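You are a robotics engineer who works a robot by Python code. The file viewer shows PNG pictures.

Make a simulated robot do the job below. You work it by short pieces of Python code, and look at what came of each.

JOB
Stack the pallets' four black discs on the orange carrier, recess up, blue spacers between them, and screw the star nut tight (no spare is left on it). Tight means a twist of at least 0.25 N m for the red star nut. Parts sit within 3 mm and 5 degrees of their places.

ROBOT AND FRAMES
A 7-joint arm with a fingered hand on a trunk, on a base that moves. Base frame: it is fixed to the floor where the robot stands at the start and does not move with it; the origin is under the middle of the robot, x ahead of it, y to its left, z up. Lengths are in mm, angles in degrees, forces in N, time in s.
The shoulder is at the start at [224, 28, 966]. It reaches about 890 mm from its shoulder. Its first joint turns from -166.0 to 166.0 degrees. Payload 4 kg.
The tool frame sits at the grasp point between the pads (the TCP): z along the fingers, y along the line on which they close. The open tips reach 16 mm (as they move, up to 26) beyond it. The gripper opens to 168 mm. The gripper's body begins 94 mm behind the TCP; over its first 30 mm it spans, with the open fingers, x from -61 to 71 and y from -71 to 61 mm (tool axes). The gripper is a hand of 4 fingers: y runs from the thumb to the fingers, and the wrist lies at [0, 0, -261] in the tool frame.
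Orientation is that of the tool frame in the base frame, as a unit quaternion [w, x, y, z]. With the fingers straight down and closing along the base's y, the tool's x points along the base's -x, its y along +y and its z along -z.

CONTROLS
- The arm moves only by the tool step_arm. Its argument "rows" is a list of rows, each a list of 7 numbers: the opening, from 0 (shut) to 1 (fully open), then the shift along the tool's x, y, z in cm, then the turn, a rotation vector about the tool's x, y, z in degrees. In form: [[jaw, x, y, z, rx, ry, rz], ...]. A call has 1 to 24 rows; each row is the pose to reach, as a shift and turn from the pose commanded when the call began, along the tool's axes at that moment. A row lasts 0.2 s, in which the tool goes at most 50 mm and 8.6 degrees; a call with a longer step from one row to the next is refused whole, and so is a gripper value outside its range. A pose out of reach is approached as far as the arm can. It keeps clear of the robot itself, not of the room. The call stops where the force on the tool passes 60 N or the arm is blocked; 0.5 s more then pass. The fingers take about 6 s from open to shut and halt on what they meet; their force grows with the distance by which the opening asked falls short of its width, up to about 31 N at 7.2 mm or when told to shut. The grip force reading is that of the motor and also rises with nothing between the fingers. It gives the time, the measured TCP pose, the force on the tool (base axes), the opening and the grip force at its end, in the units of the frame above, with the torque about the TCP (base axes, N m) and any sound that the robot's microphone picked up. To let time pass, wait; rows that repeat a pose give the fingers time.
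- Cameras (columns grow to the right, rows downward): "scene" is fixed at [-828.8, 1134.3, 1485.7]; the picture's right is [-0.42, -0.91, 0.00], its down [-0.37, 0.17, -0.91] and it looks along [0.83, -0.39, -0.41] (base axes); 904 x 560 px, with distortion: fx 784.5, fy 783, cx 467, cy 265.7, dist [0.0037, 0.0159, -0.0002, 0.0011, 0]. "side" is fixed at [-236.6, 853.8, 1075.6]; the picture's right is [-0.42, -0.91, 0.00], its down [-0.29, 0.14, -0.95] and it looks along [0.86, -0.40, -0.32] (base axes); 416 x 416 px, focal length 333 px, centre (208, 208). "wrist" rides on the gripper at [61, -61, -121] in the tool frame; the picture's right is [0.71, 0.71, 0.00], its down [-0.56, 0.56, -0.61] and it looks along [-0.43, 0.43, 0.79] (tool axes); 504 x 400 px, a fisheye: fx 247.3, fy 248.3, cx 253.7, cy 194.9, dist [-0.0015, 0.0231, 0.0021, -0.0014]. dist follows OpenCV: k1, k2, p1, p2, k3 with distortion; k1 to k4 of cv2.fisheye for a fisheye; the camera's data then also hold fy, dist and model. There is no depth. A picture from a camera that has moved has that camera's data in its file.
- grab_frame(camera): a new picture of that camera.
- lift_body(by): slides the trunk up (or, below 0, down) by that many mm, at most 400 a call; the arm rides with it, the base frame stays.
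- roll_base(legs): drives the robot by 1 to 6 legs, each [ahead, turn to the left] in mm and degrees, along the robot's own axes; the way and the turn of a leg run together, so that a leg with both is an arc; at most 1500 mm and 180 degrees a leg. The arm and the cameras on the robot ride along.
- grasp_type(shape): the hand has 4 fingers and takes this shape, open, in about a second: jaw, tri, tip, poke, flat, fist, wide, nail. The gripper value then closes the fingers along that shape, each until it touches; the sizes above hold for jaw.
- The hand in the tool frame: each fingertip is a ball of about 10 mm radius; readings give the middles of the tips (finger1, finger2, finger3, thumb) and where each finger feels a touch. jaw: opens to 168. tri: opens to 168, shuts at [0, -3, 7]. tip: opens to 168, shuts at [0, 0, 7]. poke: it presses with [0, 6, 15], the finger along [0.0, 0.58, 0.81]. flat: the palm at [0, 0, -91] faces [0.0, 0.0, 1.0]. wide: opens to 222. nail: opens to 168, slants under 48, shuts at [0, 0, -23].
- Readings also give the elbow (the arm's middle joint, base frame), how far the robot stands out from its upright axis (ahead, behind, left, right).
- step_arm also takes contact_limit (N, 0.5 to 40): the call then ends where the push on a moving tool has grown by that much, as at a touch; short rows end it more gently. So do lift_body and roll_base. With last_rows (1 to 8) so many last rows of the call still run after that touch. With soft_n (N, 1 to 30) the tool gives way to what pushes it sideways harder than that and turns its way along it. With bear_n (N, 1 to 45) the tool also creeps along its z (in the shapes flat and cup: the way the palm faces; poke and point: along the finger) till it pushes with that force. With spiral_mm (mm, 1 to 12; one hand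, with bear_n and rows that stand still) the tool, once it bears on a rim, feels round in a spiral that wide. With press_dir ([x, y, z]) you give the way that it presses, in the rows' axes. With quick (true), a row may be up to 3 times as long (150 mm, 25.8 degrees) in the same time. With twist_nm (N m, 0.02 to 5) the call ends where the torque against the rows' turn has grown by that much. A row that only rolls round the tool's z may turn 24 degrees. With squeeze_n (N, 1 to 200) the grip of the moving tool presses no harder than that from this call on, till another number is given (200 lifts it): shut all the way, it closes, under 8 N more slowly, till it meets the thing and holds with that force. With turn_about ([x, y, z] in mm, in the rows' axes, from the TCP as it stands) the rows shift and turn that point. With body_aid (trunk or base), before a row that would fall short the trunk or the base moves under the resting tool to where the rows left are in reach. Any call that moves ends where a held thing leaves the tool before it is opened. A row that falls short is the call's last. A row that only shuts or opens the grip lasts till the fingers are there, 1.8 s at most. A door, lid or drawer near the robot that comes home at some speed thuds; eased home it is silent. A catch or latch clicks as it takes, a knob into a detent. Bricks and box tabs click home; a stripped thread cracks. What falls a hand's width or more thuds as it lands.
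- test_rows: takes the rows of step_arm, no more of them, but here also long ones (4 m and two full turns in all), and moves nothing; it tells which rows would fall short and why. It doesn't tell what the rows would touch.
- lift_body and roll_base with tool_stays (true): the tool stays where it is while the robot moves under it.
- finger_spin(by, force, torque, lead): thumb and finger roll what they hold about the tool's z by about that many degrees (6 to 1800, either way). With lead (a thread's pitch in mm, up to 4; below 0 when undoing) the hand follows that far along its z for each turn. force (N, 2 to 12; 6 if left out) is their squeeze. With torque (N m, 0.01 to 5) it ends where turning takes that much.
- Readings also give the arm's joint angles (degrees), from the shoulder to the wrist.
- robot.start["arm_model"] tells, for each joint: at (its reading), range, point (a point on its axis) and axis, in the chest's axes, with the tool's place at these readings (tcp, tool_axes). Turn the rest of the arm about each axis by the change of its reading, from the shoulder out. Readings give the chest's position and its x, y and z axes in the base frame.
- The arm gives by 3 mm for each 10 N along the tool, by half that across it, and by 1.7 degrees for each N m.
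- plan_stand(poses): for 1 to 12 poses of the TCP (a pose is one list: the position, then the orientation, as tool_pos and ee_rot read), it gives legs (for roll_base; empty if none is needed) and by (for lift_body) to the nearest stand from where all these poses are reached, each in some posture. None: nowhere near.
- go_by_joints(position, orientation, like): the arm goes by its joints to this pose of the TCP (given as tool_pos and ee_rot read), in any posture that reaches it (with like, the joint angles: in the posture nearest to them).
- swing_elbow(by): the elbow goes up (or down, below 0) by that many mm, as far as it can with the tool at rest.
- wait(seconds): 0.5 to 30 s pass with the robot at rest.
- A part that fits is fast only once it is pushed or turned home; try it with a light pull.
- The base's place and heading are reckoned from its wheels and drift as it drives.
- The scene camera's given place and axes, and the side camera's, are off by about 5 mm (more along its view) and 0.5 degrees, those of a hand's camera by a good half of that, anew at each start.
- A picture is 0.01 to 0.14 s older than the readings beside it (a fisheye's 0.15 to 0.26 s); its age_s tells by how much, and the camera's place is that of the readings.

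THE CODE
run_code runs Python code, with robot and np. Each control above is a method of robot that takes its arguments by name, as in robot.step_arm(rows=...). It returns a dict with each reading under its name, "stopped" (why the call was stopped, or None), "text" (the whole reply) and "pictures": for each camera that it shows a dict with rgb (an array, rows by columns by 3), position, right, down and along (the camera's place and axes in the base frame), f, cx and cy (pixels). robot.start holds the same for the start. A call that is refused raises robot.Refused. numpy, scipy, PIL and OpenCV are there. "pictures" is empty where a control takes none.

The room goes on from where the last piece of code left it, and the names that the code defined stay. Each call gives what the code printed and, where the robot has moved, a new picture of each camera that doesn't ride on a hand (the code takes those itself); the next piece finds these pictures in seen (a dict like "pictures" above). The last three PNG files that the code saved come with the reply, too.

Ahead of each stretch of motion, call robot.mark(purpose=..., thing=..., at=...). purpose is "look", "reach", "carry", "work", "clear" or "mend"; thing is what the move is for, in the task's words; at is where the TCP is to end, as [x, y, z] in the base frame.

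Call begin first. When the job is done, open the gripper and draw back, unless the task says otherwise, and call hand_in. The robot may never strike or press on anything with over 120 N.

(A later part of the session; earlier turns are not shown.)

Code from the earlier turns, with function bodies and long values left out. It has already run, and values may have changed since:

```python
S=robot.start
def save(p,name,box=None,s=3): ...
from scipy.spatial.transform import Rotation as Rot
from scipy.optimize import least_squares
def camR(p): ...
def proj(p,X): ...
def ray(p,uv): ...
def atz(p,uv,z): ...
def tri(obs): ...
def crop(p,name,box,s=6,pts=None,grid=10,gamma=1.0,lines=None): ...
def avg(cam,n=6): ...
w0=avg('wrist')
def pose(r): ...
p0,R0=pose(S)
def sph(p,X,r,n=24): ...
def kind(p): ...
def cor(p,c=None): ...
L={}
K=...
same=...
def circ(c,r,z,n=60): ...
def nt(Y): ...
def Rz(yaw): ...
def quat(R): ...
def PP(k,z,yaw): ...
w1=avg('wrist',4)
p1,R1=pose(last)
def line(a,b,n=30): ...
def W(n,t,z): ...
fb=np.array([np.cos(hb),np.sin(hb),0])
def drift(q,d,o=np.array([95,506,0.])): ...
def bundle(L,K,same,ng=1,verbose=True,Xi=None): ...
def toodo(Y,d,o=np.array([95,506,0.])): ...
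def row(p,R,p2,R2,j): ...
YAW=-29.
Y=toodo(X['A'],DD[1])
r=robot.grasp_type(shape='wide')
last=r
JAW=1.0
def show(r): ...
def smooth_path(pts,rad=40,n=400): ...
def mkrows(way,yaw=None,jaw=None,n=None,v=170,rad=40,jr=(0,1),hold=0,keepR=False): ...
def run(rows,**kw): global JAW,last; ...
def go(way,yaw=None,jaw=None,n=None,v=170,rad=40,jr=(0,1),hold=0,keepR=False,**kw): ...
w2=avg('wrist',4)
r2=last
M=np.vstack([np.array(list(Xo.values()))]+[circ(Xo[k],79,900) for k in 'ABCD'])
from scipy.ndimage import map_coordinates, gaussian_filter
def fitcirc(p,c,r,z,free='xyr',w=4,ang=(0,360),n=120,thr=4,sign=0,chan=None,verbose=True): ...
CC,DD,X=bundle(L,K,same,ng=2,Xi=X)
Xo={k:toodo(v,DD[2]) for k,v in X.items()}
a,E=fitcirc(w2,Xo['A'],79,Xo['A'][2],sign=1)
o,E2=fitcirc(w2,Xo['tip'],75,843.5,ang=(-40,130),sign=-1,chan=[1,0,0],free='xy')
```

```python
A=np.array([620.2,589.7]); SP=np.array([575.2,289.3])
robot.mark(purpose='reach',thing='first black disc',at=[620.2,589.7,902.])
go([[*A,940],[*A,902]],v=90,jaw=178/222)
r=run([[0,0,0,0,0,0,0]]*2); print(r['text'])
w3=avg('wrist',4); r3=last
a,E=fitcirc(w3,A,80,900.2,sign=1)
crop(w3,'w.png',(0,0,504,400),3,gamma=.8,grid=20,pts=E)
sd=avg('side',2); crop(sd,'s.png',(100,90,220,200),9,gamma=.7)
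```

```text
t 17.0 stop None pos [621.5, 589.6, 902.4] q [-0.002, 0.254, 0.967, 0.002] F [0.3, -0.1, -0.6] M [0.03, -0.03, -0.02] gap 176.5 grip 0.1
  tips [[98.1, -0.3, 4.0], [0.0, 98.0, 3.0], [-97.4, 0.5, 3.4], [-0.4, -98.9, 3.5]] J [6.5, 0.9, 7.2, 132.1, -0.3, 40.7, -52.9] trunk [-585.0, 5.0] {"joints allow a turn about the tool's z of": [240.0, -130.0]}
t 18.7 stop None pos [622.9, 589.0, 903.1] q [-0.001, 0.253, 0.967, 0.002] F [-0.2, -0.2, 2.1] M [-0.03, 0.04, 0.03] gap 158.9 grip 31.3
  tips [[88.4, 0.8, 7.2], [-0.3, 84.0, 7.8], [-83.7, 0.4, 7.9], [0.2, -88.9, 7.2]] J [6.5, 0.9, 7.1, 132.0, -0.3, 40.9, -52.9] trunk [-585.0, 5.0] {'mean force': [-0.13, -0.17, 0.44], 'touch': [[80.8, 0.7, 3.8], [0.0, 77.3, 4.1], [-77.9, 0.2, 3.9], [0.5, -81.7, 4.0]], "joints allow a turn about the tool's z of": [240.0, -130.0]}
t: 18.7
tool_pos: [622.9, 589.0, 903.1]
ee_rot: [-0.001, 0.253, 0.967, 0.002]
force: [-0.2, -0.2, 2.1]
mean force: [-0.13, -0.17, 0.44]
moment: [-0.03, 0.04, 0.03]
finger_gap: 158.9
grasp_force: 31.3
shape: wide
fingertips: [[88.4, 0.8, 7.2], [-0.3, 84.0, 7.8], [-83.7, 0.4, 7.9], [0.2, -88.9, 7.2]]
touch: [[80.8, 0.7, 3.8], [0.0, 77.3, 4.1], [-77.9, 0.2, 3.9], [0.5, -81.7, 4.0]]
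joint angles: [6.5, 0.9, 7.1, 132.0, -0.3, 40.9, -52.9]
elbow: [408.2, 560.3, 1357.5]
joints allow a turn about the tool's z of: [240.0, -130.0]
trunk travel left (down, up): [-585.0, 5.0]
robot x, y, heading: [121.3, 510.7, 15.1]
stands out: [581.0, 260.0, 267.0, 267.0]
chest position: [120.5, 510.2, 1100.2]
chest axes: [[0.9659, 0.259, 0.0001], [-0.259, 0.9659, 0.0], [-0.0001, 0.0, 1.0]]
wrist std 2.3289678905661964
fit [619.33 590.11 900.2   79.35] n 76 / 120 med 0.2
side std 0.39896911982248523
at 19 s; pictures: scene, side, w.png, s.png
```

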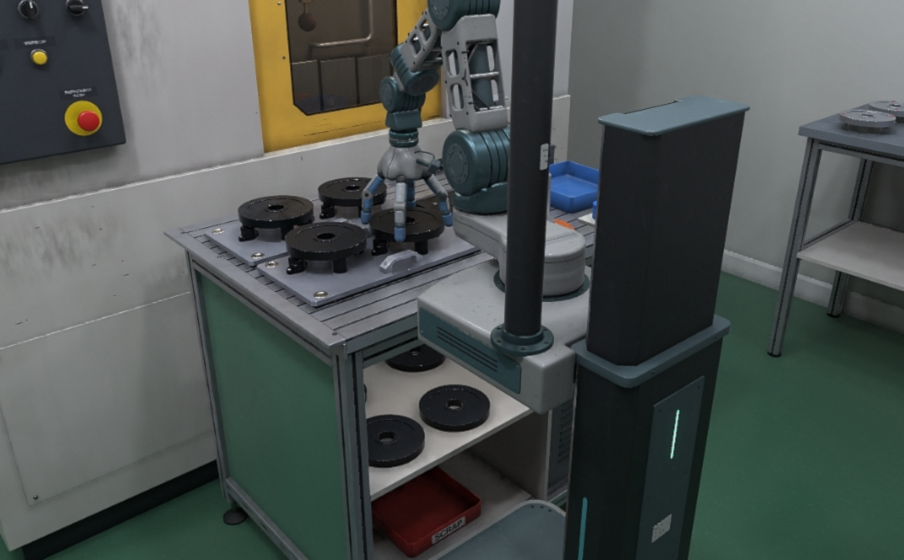

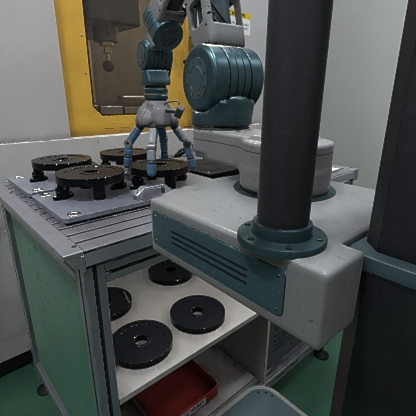

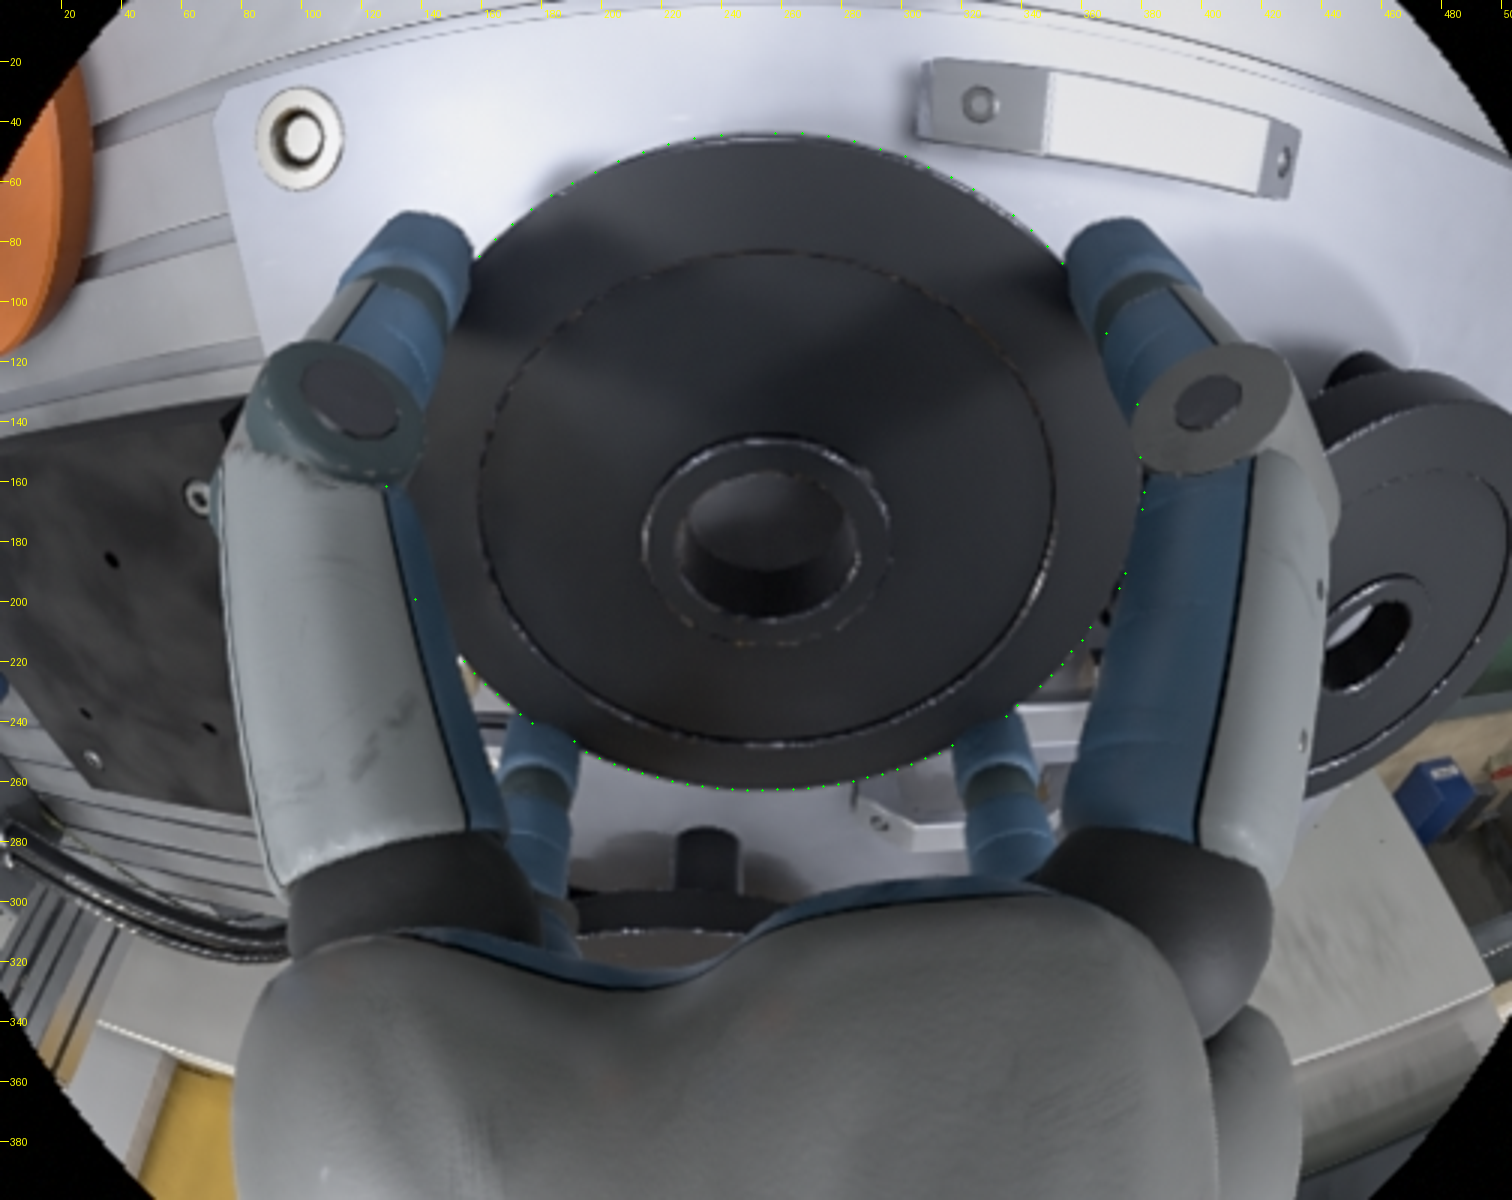

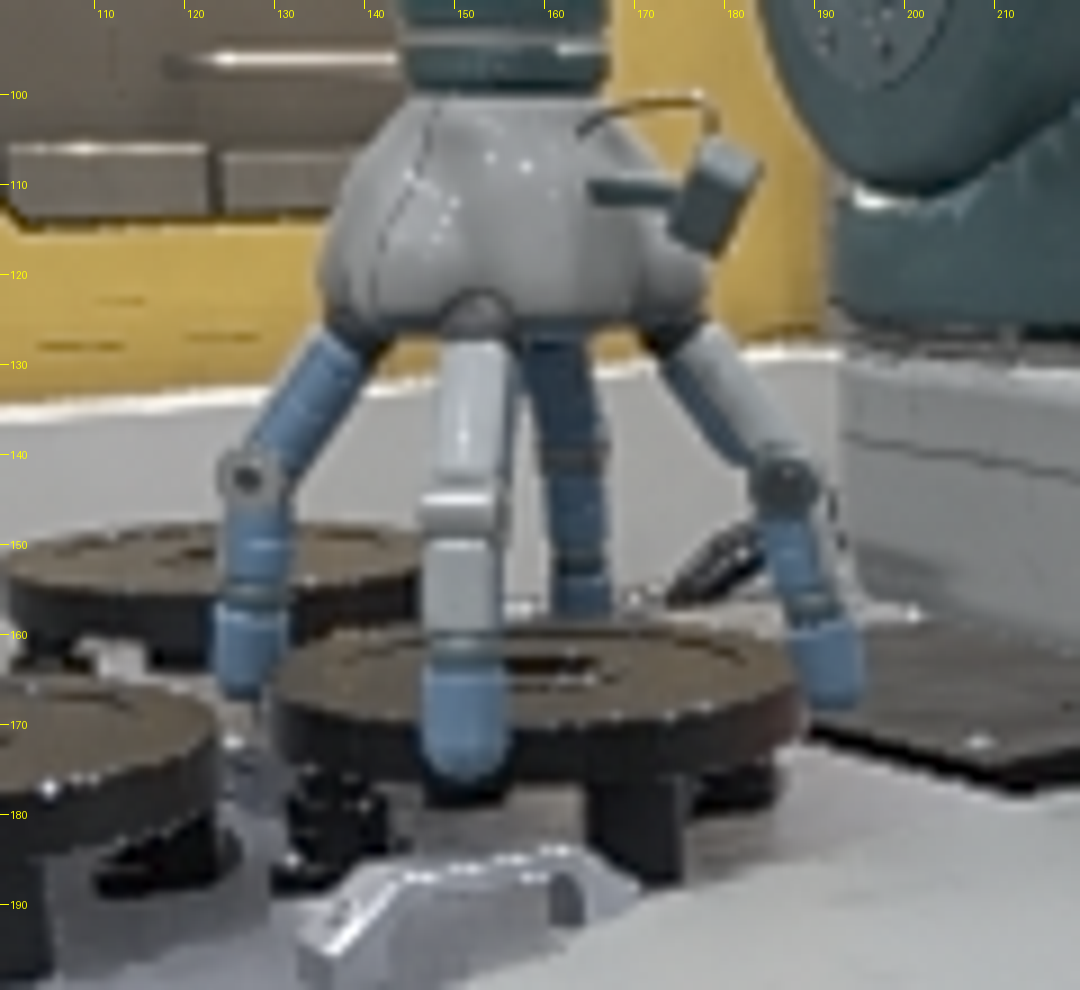

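```python
robot.mark(purpose='carry',thing='first black disc',at=[577.,290.,909.])
p,R=pose(last)
r=go([[p[0],p[1],935]],v=60)
def held(r): return all(t is not None and len(t)==3 for t in r.get('touch',[None])) and len(r['touch'])==4
def off(r):
    T=np.array(r['fingertips']); return np.array([(T[0,0]+T[2,0])/2,(T[1,1]+T[3,1])/2,0])
ok=r['stopped'] is None and held(r) and max(t[2] for t in r['touch'])<7
print(ok)
if ok:
    o=Rz(YAW)@off(r); T=SP-o[:2]; u=(A-SP)/np.linalg.norm(A-SP)
    r=go([[*(p[:2]-u*30),1000],[*(T+u*150),1050],[*T,1050],[*T,1024]],v=150,rad=[50,50,22])
w4=avg('wrist',4); r4=last
crop(w4,'w.png',(0,0,504,400),3,gamma=.8,grid=20)
```

```text
t 19.8 stop None pos [624.1, 590.7, 934.5] q [-0.002, 0.248, 0.969, 0.001] F [0.0, 0.1, -8.5] M [-0.01, 0.03, 0.01] gap 159.0 grip 31.1
  tips [[88.4, 0.8, 7.2], [-0.3, 84.0, 7.8], [-83.7, 0.4, 7.9], [0.2, -88.9, 7.2]] J [6.5, 0.7, 2.4, 129.8, -0.3, 47.8, -53.2] trunk [-585.0, 5.0] {'touch': [[81.3, 0.3, 3.8], [0.3, 77.2, 4.5], [-78.0, 0.4, 4.2], [0.1, -82.7, 4.1]], "joints allow a turn about the tool's z of": [240.0, -130.0]}
True
t 23.2 stop None pos [575.5, 289.0, 1024.9] q [0.004, 0.251, 0.968, 0.0] F [-0.3, -0.3, -9.3] M [-0.01, -0.03, 0.0] gap 159.0 grip 31.0
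  tips [[88.4, 0.8, 7.2], [-0.3, 84.0, 7.8], [-83.7, 0.4, 7.9], [0.2, -88.9, 7.2]] J [41.0, 7.6, -4.0, 117.1, 0.0, 66.6, -94.4] trunk [-585.0, 5.0] {'touch': [[81.6, 0.0, 3.9], [-0.3, 76.6, 5.1], [-78.1, 0.2, 4.3], [0.0, -81.8, 3.0]], "joints allow a turn about the tool's z of": [280.0, -90.0]}
wrist std 0.9223296092628384
at 23 s; pictures: scene, side, w.png
```

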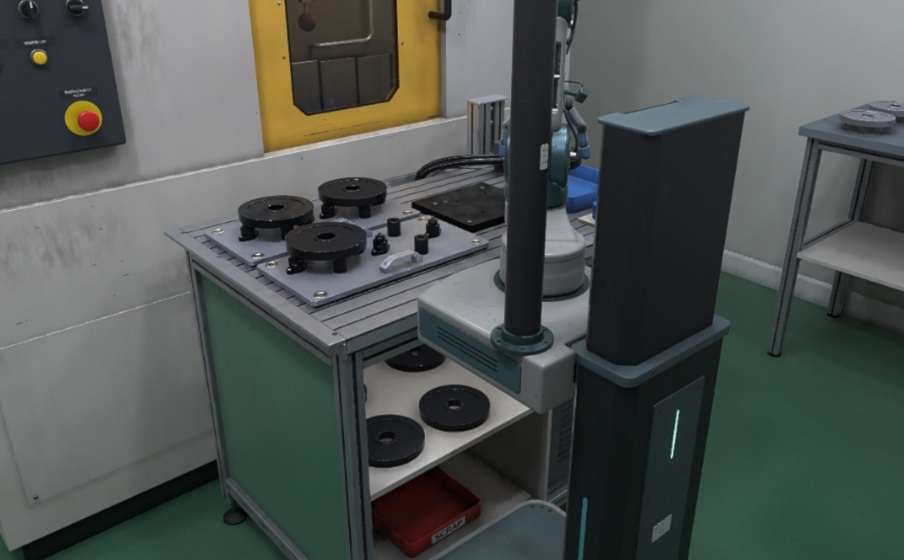

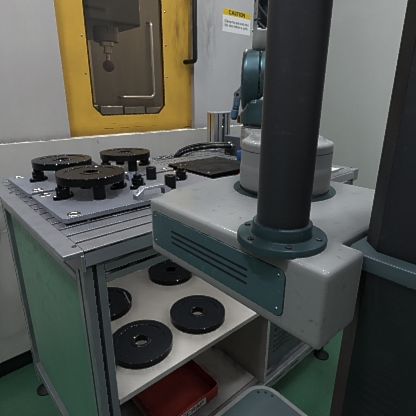

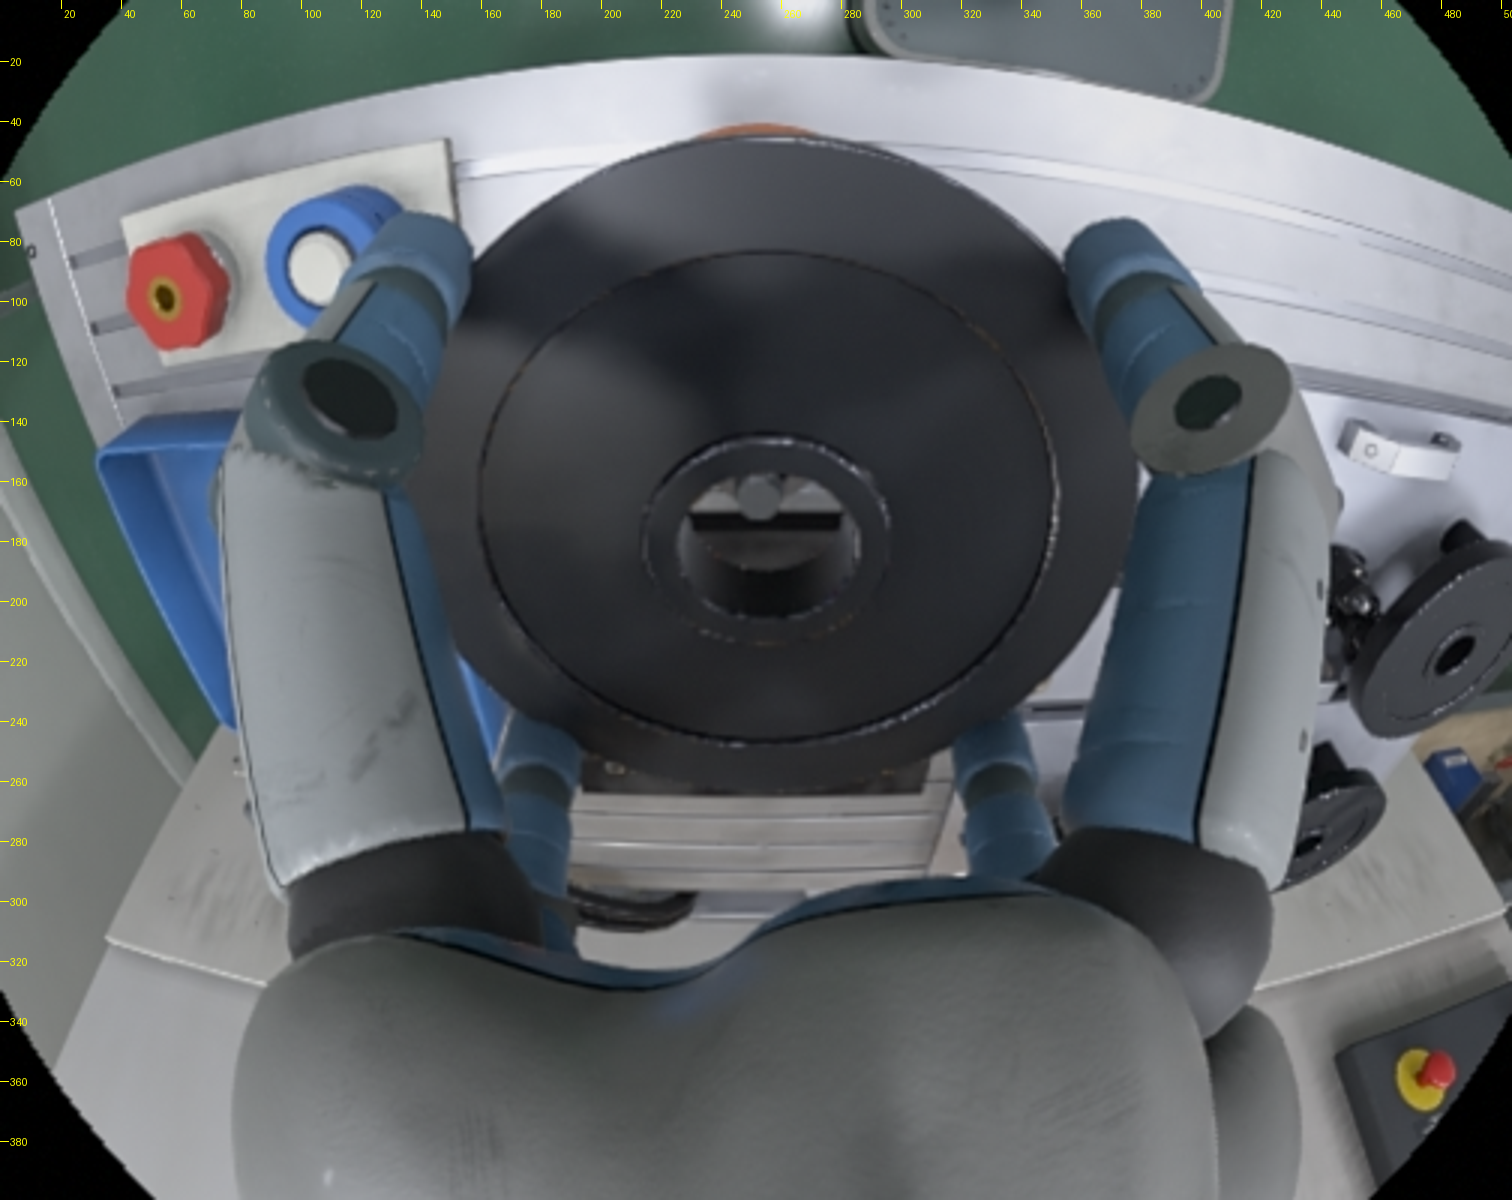

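```python
for w,r in [(w0,S),(w2,r2),(w3,r3),(w4,r4)]:
    p,R=pose(r); print(R.T@(w['position']-p), Rot.from_matrix(R.T@camR(w)@camR(w0).T@R0).as_rotvec(degrees=True))
p,R=pose(r4)
d,E=fitcirc(w4,(p+R@off(r4)),79.4,p[2]-3,sign=1)
d2,E3=fitcirc(w4,d,60.5,p[2]-3,thr=2)
Y=atz(cor(w4),(252.5,165),998.5); print(Y)
s,E2=fitcirc(w4,Y,5,998.5,w=2,n=30)
h,E4=fitcirc(w4,d,17.5,p[2]-3,w=3,ang=(145,250),n=40,sign=-1,free='r')
print('nut',atz(cor(w4),(54.3,99),869),'tscrew',atz(cor(w4),(10,83.5),829.5),Xo['tscrewR'])
crop(w4,'w.png',(195,130,315,225),11,gamma=.6,grid=10,pts=np.vstack([E2,E4]))
crop(w4,'a.png',(0,35,165,135),9,gamma=.8,grid=10)
```

```text
[  59.4  -60.8 -119.7] [0. 0. 0.]
[  59.01  -59.48 -120.77] [ 0.05 -0.04  0.  ]
[  61.41  -59.36 -119.72] [ 0.09 -0.04 -0.02]
[  61.64  -59.26 -120.4 ] [0.24 0.13 0.02]
fit [ 571.55  289.55 1021.9    79.48] n 70 / 120 med 0.29
fit [ 571.25  289.73 1021.9    59.93] n 118 / 120 med 0.2
[573.21 288.73 998.5 ]
fit [573.74 288.84 998.5    5.72] n 28 / 30 med 0.3
fit [ 571.55  289.55 1021.9    17.85] n 39 / 40 med 0.73
nut [611.13  17.17 869.  ] tscrew [ 610.47 -124.93  829.5 ] [ 610.92 -123.43  829.52]
at 23 s; pictures: w.png, a.png
```

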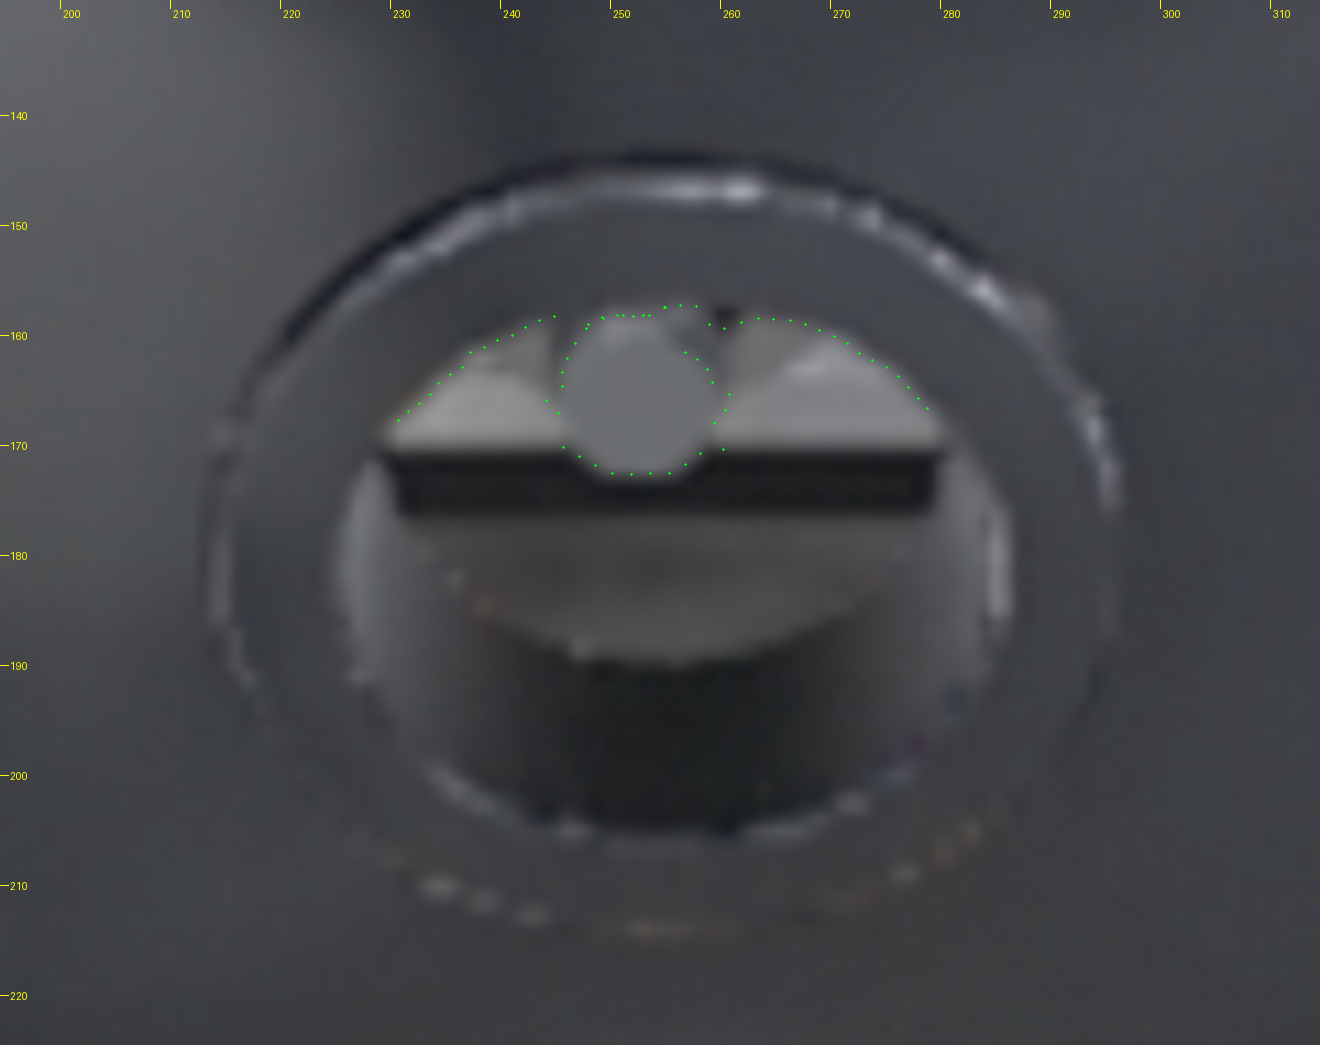

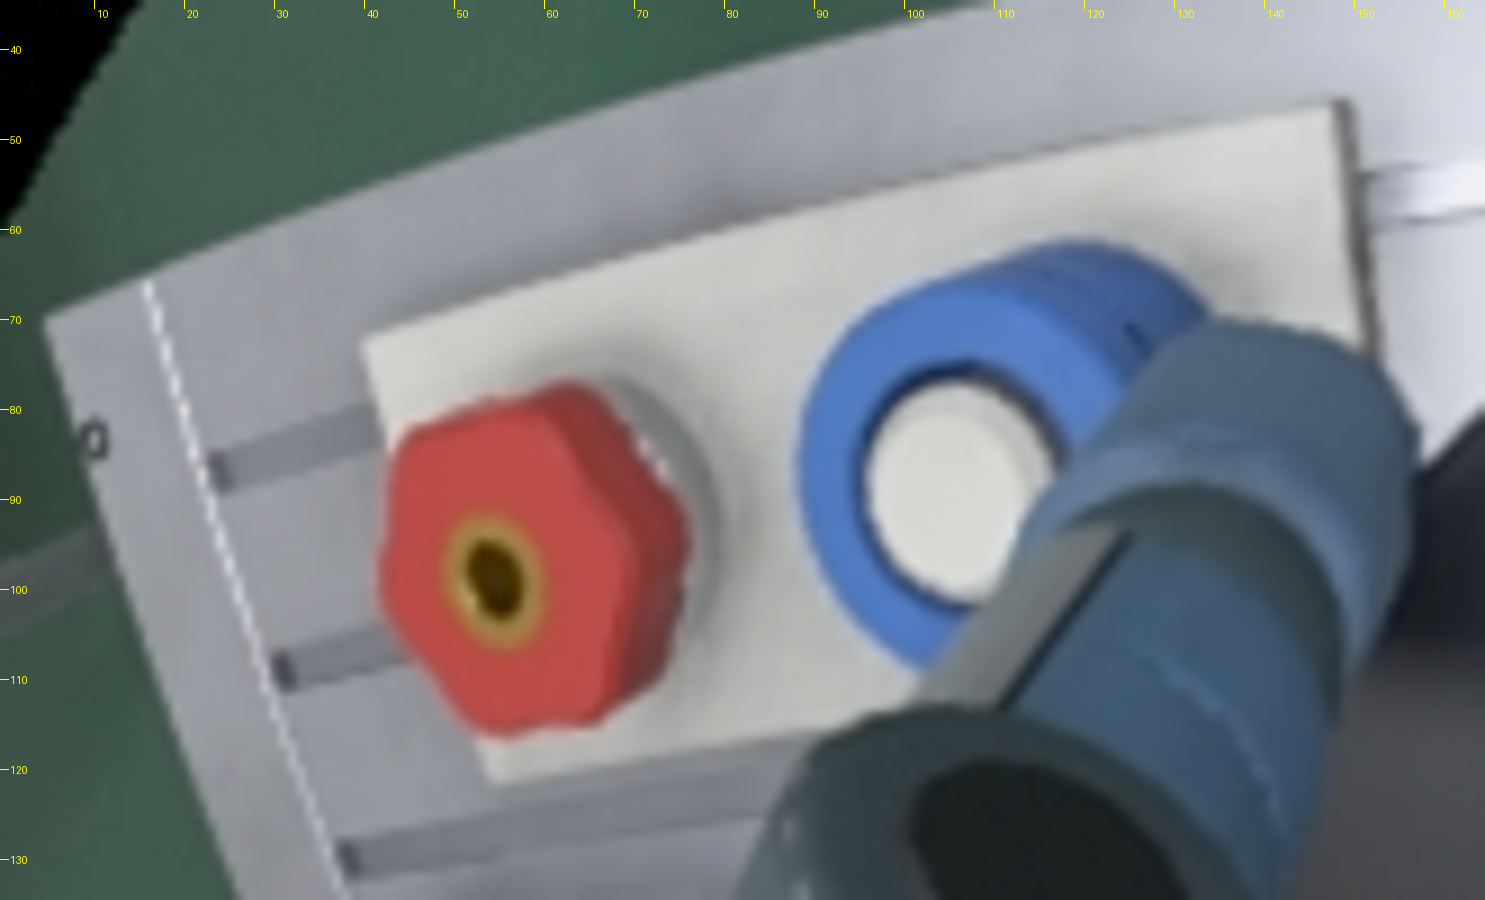

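```python
AM=S['arm_model']
def fk(r):
    dq=np.radians(np.array(r['joint angles'])-AM['at']); p=np.array(AM['tcp'],float); R=np.array(AM['tool_axes'],float).T
    for i in range(6,-1,-1):
        a=np.array(AM['axis'][i]); Q=Rot.from_rotvec(a/np.linalg.norm(a)*dq[i]).as_matrix(); c=np.array(AM['point'][i]); p=Q@(p-c)+c; R=Q@R
    C=Rot.from_euler('z',15.0,degrees=True).as_matrix()
    return C@p+[120.8,510.4,1046+60-r['trunk travel left (down, up)'][1]],C@R
def err(R,yaw=None): return Rot.from_matrix(R@Rz(YAW if yaw is None else yaw).T).as_rotvec(degrees=True)
for w,r in [(w2,r2),(w3,r3),(w4,r4)]:
    p,R=pose(r); pf,Rf=fk(r); Rc=camR(w)@camR(w0).T@R0
    print(p,pf,w['position']-Rc@[60.6,-60.6,-120.8],'|',err(R),err(Rf),err(Rc))
Rc=Rz(15.)
for q in ([0.0,-0.131,0.991,0.001],[0.001,0.249,0.968,-0.002],[-0.001,0.253,0.967,0.002],[-0.002,0.248,0.969,0.001]):
    Rm=pose({'tool_pos':[0,0,0],'ee_rot':q})[1]; Rc=Rc@Rm.T@Rz(YAW); print(err(Rm),'->cmd',err(Rc))
```

```text
[615.5 587.6 969.8] [617.19 586.24 970.3 ] [617.47 587.68 969.77] | [-0.25 -0.05  0.15] [-0.22 -0.04  0.18] [-0.31 -0.07  0.15]
[622.9 589.  903.1] [623.15 589.27 903.19] [622.77 590.31 901.97] | [ 0.25  0.05 -0.32] [ 0.23  0.02 -0.3 ] [ 0.16  0.06 -0.31]
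[ 575.5  289.  1024.9] [ 575.03  289.02 1025.16] [ 574.78  290.34 1024.11] | [-0.11 -0.44 -0.07] [-0.17 -0.26 -0.19] [-0.26 -0.22 -0.09]
[ 0.11 -0.03 44.06] ->cmd [-0.11 -0.01 -0.06]
[-0.25 -0.05  0.15] ->cmd [ 0.14  0.04 -0.21]
[ 0.25  0.05 -0.32] ->cmd [-0.11 -0.02  0.11]
[0.17 0.19 0.29] ->cmd [-0.28 -0.21 -0.17]
at 23 s; pictures: none, as the robot has not moved
```

```python
def pest(r): return (np.array(r['tool_pos'],float)+fk(r)[0])/2
def mkrows(way,yaw=None,jaw=None,n=None,v=170,rad=40,jr=(0,1),hold=0,keepR=False):
    p,R=pest(last),Rc; out,d=smooth_path([p]+list(way),rad)
    R2=R if keepR else Rz(YAW if yaw is None else yaw); rv=Rot.from_matrix(R.T@R2).as_rotvec(degrees=True)
    if n is None: n=int(min(24-hold,max(3,np.ceil(d[-1]/v/.2)+1,np.linalg.norm(rv)/5)))
    u=np.linspace(0,1,1001); sp=np.minimum(1,np.minimum(u,1-u)/.25); sp=np.sin(sp*np.pi/2); cs=np.cumsum(sp); cs/=cs[-1]
    j2=JAW if jaw is None else jaw; rows=[]
    for i in range(1,n+1):
        s=np.interp(i/n,u,cs); q=np.array([np.interp(s*d[-1],d,out[:,k]) for k in range(3)])
        j=JAW+(j2-JAW)*np.clip((i/n-jr[0])/(jr[1]-jr[0]),0,1)
        rows.append([float(j)]+[float(x) for x in R.T@(q-p)/10]+[float(x) for x in rv*s])
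    return rows+[rows[-1]]*hold
def show(r):
    print('t',r['t'],'stop',r['stopped'],'pos',pest(r),'rot',err(pose(r)[1]),'F',r['force'],r.get('mean force',''),'M',r['moment'],'gap',r['finger_gap'],'grip',r['grasp_force'])
    print('  tips',r['fingertips'],'J',r['joint angles'],'trunk',r['trunk travel left (down, up)'][1],{k:v for k,v in r.items() if k not in S and k!='mean force' and 'allow' not in k})
def run(rows,**kw):
    global last,JAW,Rc
    r=robot.step_arm(rows=rows,**kw); last=r; JAW=rows[-1][0]
    Rc=Rc@Rot.from_rotvec(rows[-1][4:],degrees=True).as_matrix()
    if Rot.from_matrix(Rc.T@pose(r)[1]).magnitude()>np.radians(1.0): Rc=pose(r)[1]; print('  (orientation re-read)')
    show(r); return r
p=pest(last); T=p[:2]+[2.1,-0.8]
robot.mark(purpose='carry',thing='first black disc',at=[float(T[0]),float(T[1]),908.])
r=go([[*T,1008],[*T,911]],n=24,rad=8,contact_limit=7)
w5=avg('wrist',3); r5=last
crop(w5,'w.png',(0,0,504,400),3,gamma=.8,grid=20)
```

```text
t 29.0 stop None pos [577.17 288.27 911.57] rot [ 0.17  0.19 -0.18] F [-0.1, 0.7, -9.4]  M [0.03, -0.03, 0.02] gap 159.0 grip 30.5
  tips [[88.4, 0.8, 7.2], [0.2, 83.0, 8.1], [-83.7, 0.4, 7.9], [0.2, -88.9, 7.2]] J [41.0, 7.4, 8.9, 127.5, 0.1, 43.8, -94.3] trunk 5.0 {'touch': [[81.4, -0.1, 4.0], [-0.2, 76.5, 5.5], [-77.8, 0.2, 3.9], [0.0, -82.3, 4.0]]}
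wrist std 3.6722782537404552
at 29 s; pictures: scene, side, w.png
```

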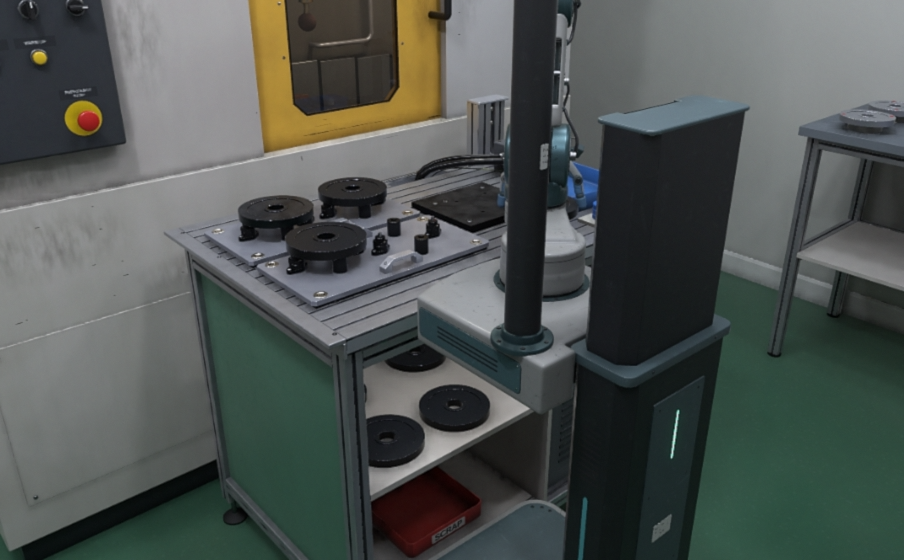

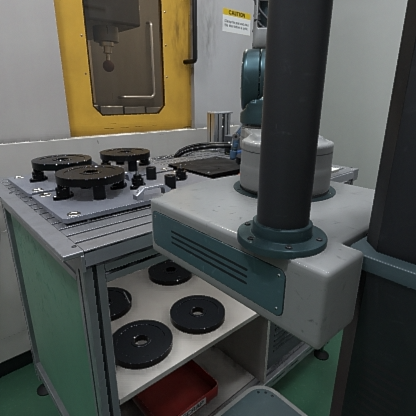

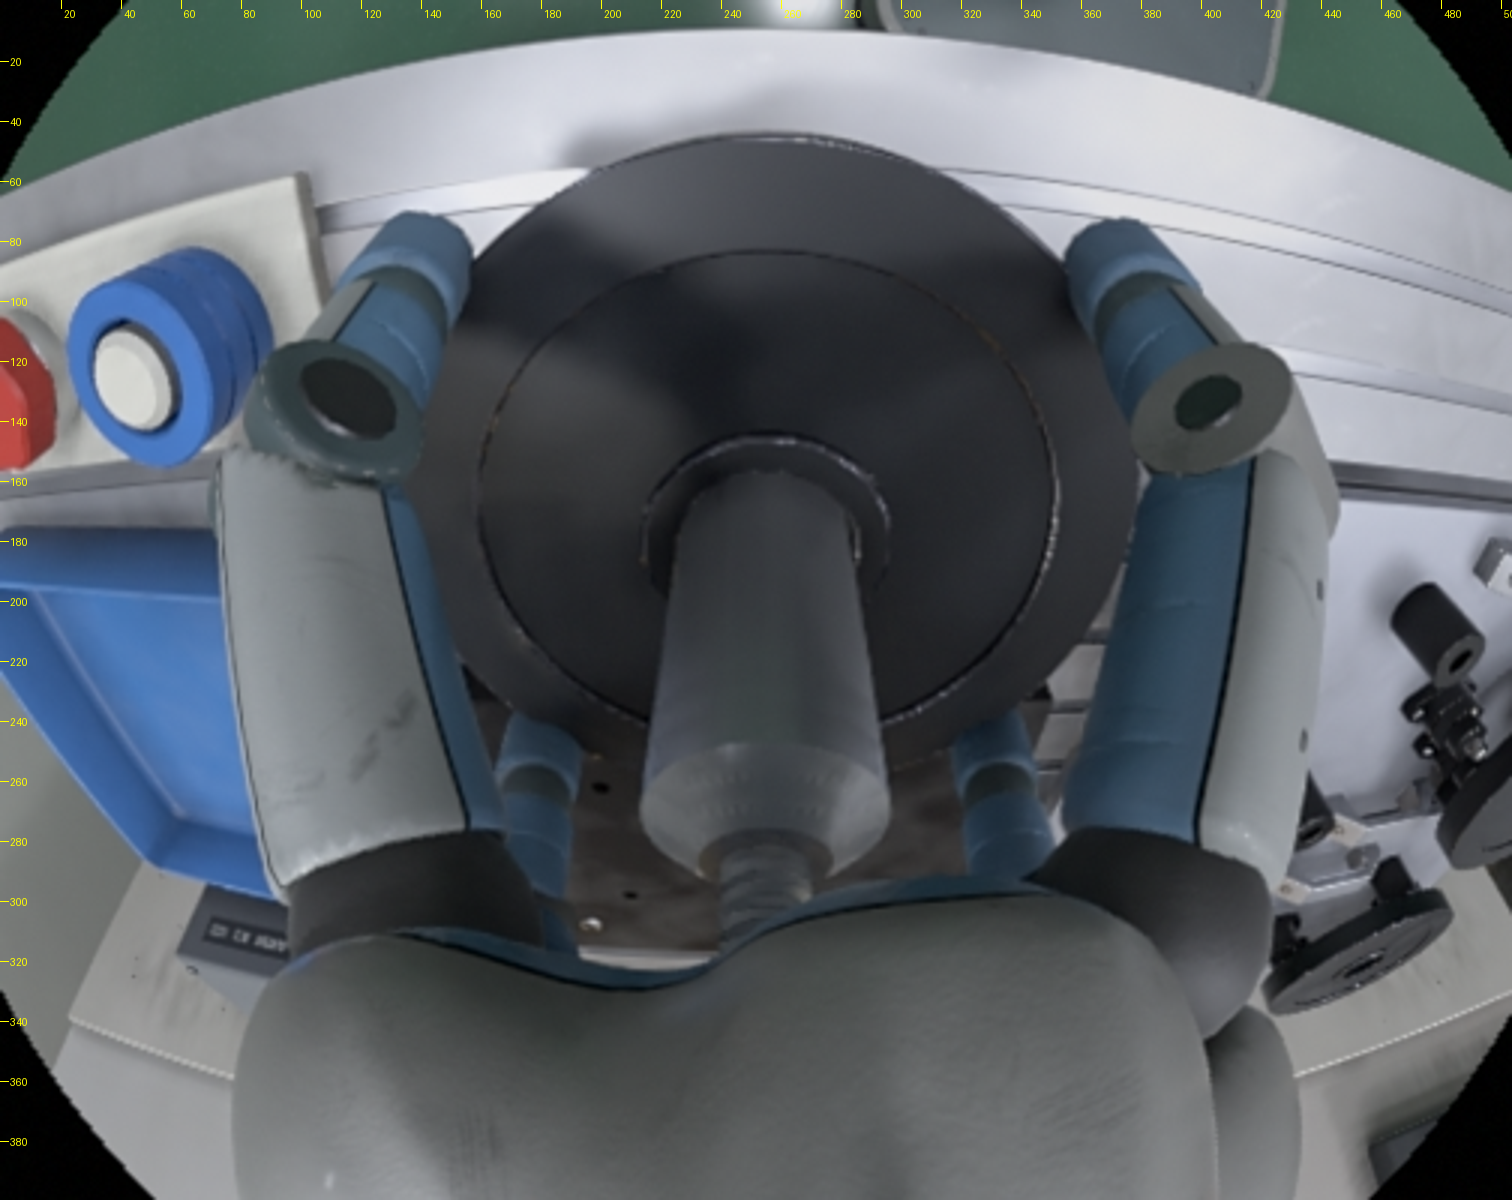

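```python
r=run([[0,0,0,.11*i,0,0,0] for i in range(1,25)],contact_limit=2.5)
print(r['text'][:400])
w6=avg('wrist',3); r6=last
g,E=fitcirc(w6,Xo['peg'],28,873,sign=-1,chan=[-.5,0,1])
g4,E4=fitcirc(w4,Xo['peg'],28,873,sign=-1,chan=[-.5,0,1],ang=(130,360))
g0,_=fitcirc(w0,X['peg'],28,873,sign=-1,chan=[-.5,0,1]); print(toodo(g0[:3],DD[2]))
M=np.vstack([circ(g,28,z,40) for z in (861,849,837)])
crop(w6,'w.png',(0,50,120,170),9,gamma=.7,grid=10,pts=np.vstack([E,proj(cor(w6),M)]))
```

```text
t 31.2 stop stopped in row 9: the force on the tool changed by as much as was asked; the commanded pose now lies on the row's line, as far along as the tool got pos [577.91 288.43 903.88] rot [ 0.17  0.19 -0.18] F [0.4, 0.1, -6.6]  M [0.0, -0.09, 0.01] gap 159.0 grip 31.0
  tips [[88.4, 0.8, 7.2], [0.2, 83.0, 8.1], [-83.7, 0.4, 7.9], [0.2, -88.9, 7.2]] J [41.0, 7.4, 9.9, 127.9, 0.1, 42.3, -94.3] trunk 5.0 {'touch': [[81.4, 0.2, 3.9], [0.5, 76.3, 5.1], [-78.0, -0.1, 3.9], [-0.2, -81.6, 3.2]], 'stopped in row 9': "the force on the tool changed by as much as was asked; the commanded pose now lies on the row's line, as far along as the tool got"}
t: 31.2
tool_pos: [578.3, 288.8, 903.3]
ee_rot: [-0.002, 0.252, 0.968, 0.001]
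force: [0.4, 0.1, -6.6]
moment: [0.0, -0.09, 0.01]
finger_gap: 159.0
grasp_force: 31.0
shape: wide
fingertips: [[88.4, 0.8, 7.2], [0.2, 83.0, 8.1], [-83.7, 0.4, 7.9], [0.2, -88.9, 7.2]]
touch: [[81.4, 0.2, 3.9], [0.5, 76.3, 5.1], [-78.0, -0.1, 3.9], [-0.2, -81.6, 3.2]]
joint angles: [41.0, 7.4, 9.9, 127.9, 0.1, 42.3, -94
wrist std 2.6237990337319683
fit [587.07 108.99 873.    29.25] n 111 / 120 med 0.31
fit [585.33 109.84 873.    27.74] n 114 / 120 med 0.11
fit [591.17 112.75 873.    28.61] n 119 / 120 med 0.28
[587.49 110.92 873.  ]
at 31 s; pictures: scene, side, w.png
```

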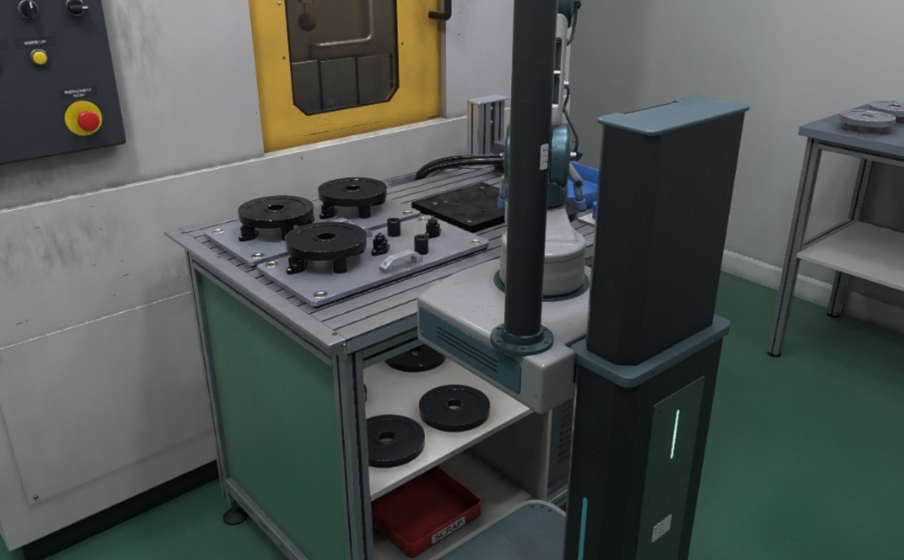

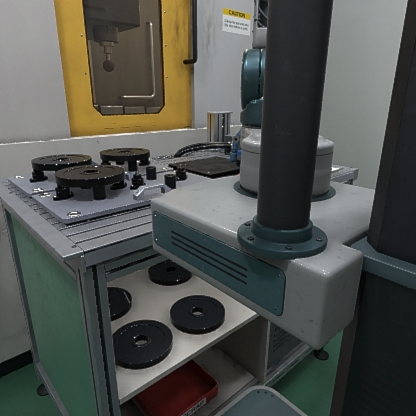

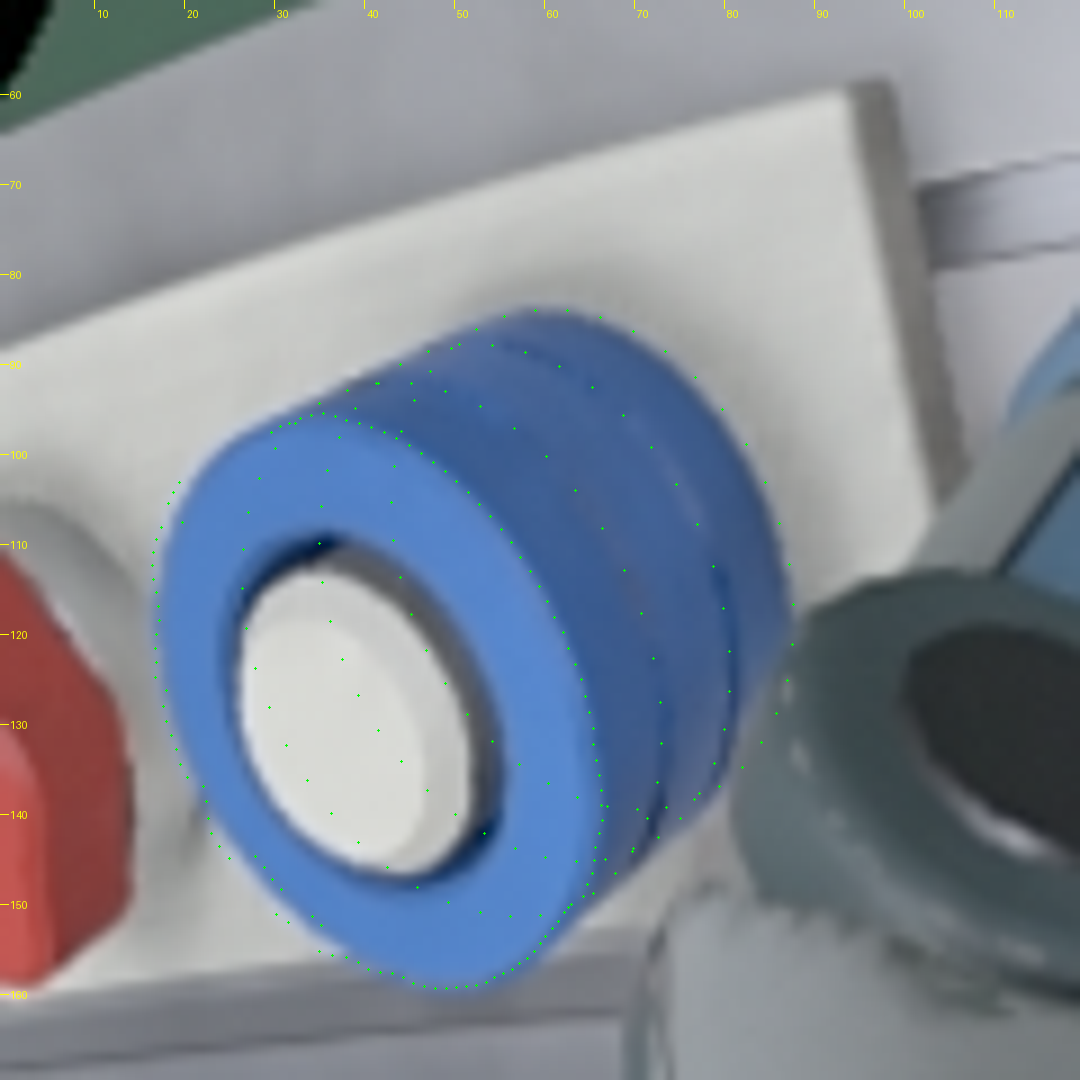

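```python
p=pest(last)
robot.mark(purpose='clear',thing='first black disc',at=[float(p[0]),float(p[1]),907.])
r=run([[g/222,0,0,0,0,0,0] for g in (153,156.5,160,170)]); print(r['text'][-300:])
w7=avg('wrist',3); r7=last
d,E=fitcirc(w7,SP,79.4,884,sign=1,free='xyz')
crop(w7,'a.png',(0,0,504,400),2.5,gamma=.8,grid=20,pts=E)
PG=np.array([586.,109.8])
if 'touch' not in r and abs(r['force'][2])<3:
    robot.mark(purpose='reach',thing='first blue spacer',at=[586.,109.8,885.])
    go([[*p[:2],1025],[*PG,1025],[*PG,925]],jaw=78/222,rad=70,jr=(.12,1),n=15)
    w8=avg('wrist',3); r8=last
    g,E=fitcirc(w8,PG,28,873,sign=-1,chan=[-.5,0,1])
    crop(w8,'w.png',(0,0,504,400),3,gamma=.8,grid=20,pts=E)
```

```text
t 32.8 stop None pos [578.28 288.48 903.84] rot [ 0.09  0.33 -0.18] F [-0.3, -0.8, 2.0] [-0.53, 0.2, -2.8] M [-0.03, 0.03, -0.04] gap 168.6 grip 0.1
  tips [[93.9, -0.7, 6.0], [-0.1, 93.8, 6.9], [-94.9, 0.3, 5.8], [-0.8, -93.5, 6.4]] J [41.0, 7.3, 10.1, 127.7, 0.1, 42.4, -94.3] trunk 5.0 {}
]
joints allow a turn about the tool's z of: [280.0, -90.0]
trunk travel left (down, up): [-585.0, 5.0]
robot x, y, heading: [121.3, 510.7, 15.1]
stands out: [468.0, 260.0, 267.0, 416.0]
chest position: [120.6, 510.1, 1100.0]
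chest axes: [[0.9659, 0.259, 0.0], [-0.259, 0.9659, 0.0], [0.0, 0.0, 1.0]]
wrist std 3.2560542231770455
fit [575.24 289.72 887.77  79.4 ] n 87 / 120 med 0.19
t 36.3 stop None pos [586.73 110.73 924.4 ] rot [ 0.09  0.33 -0.18] F [0.2, 0.0, 0.1]  M [0.02, -0.03, 0.01] gap 76.5 grip 0.0
  tips [[46.0, -0.3, 7.4], [0.4, 46.7, 6.9], [-46.5, 0.0, 6.0], [0.5, -48.4, 5.6]] J [54.6, 8.2, 29.1, 94.2, 0.2, 56.8, -108.9] trunk 5.0 {}
wrist std 2.390821223554515
fit [586.96 108.08 873.    28.4 ] n 115 / 120 med 0.65
at 36 s; pictures: scene, side, a.png, w.png
```

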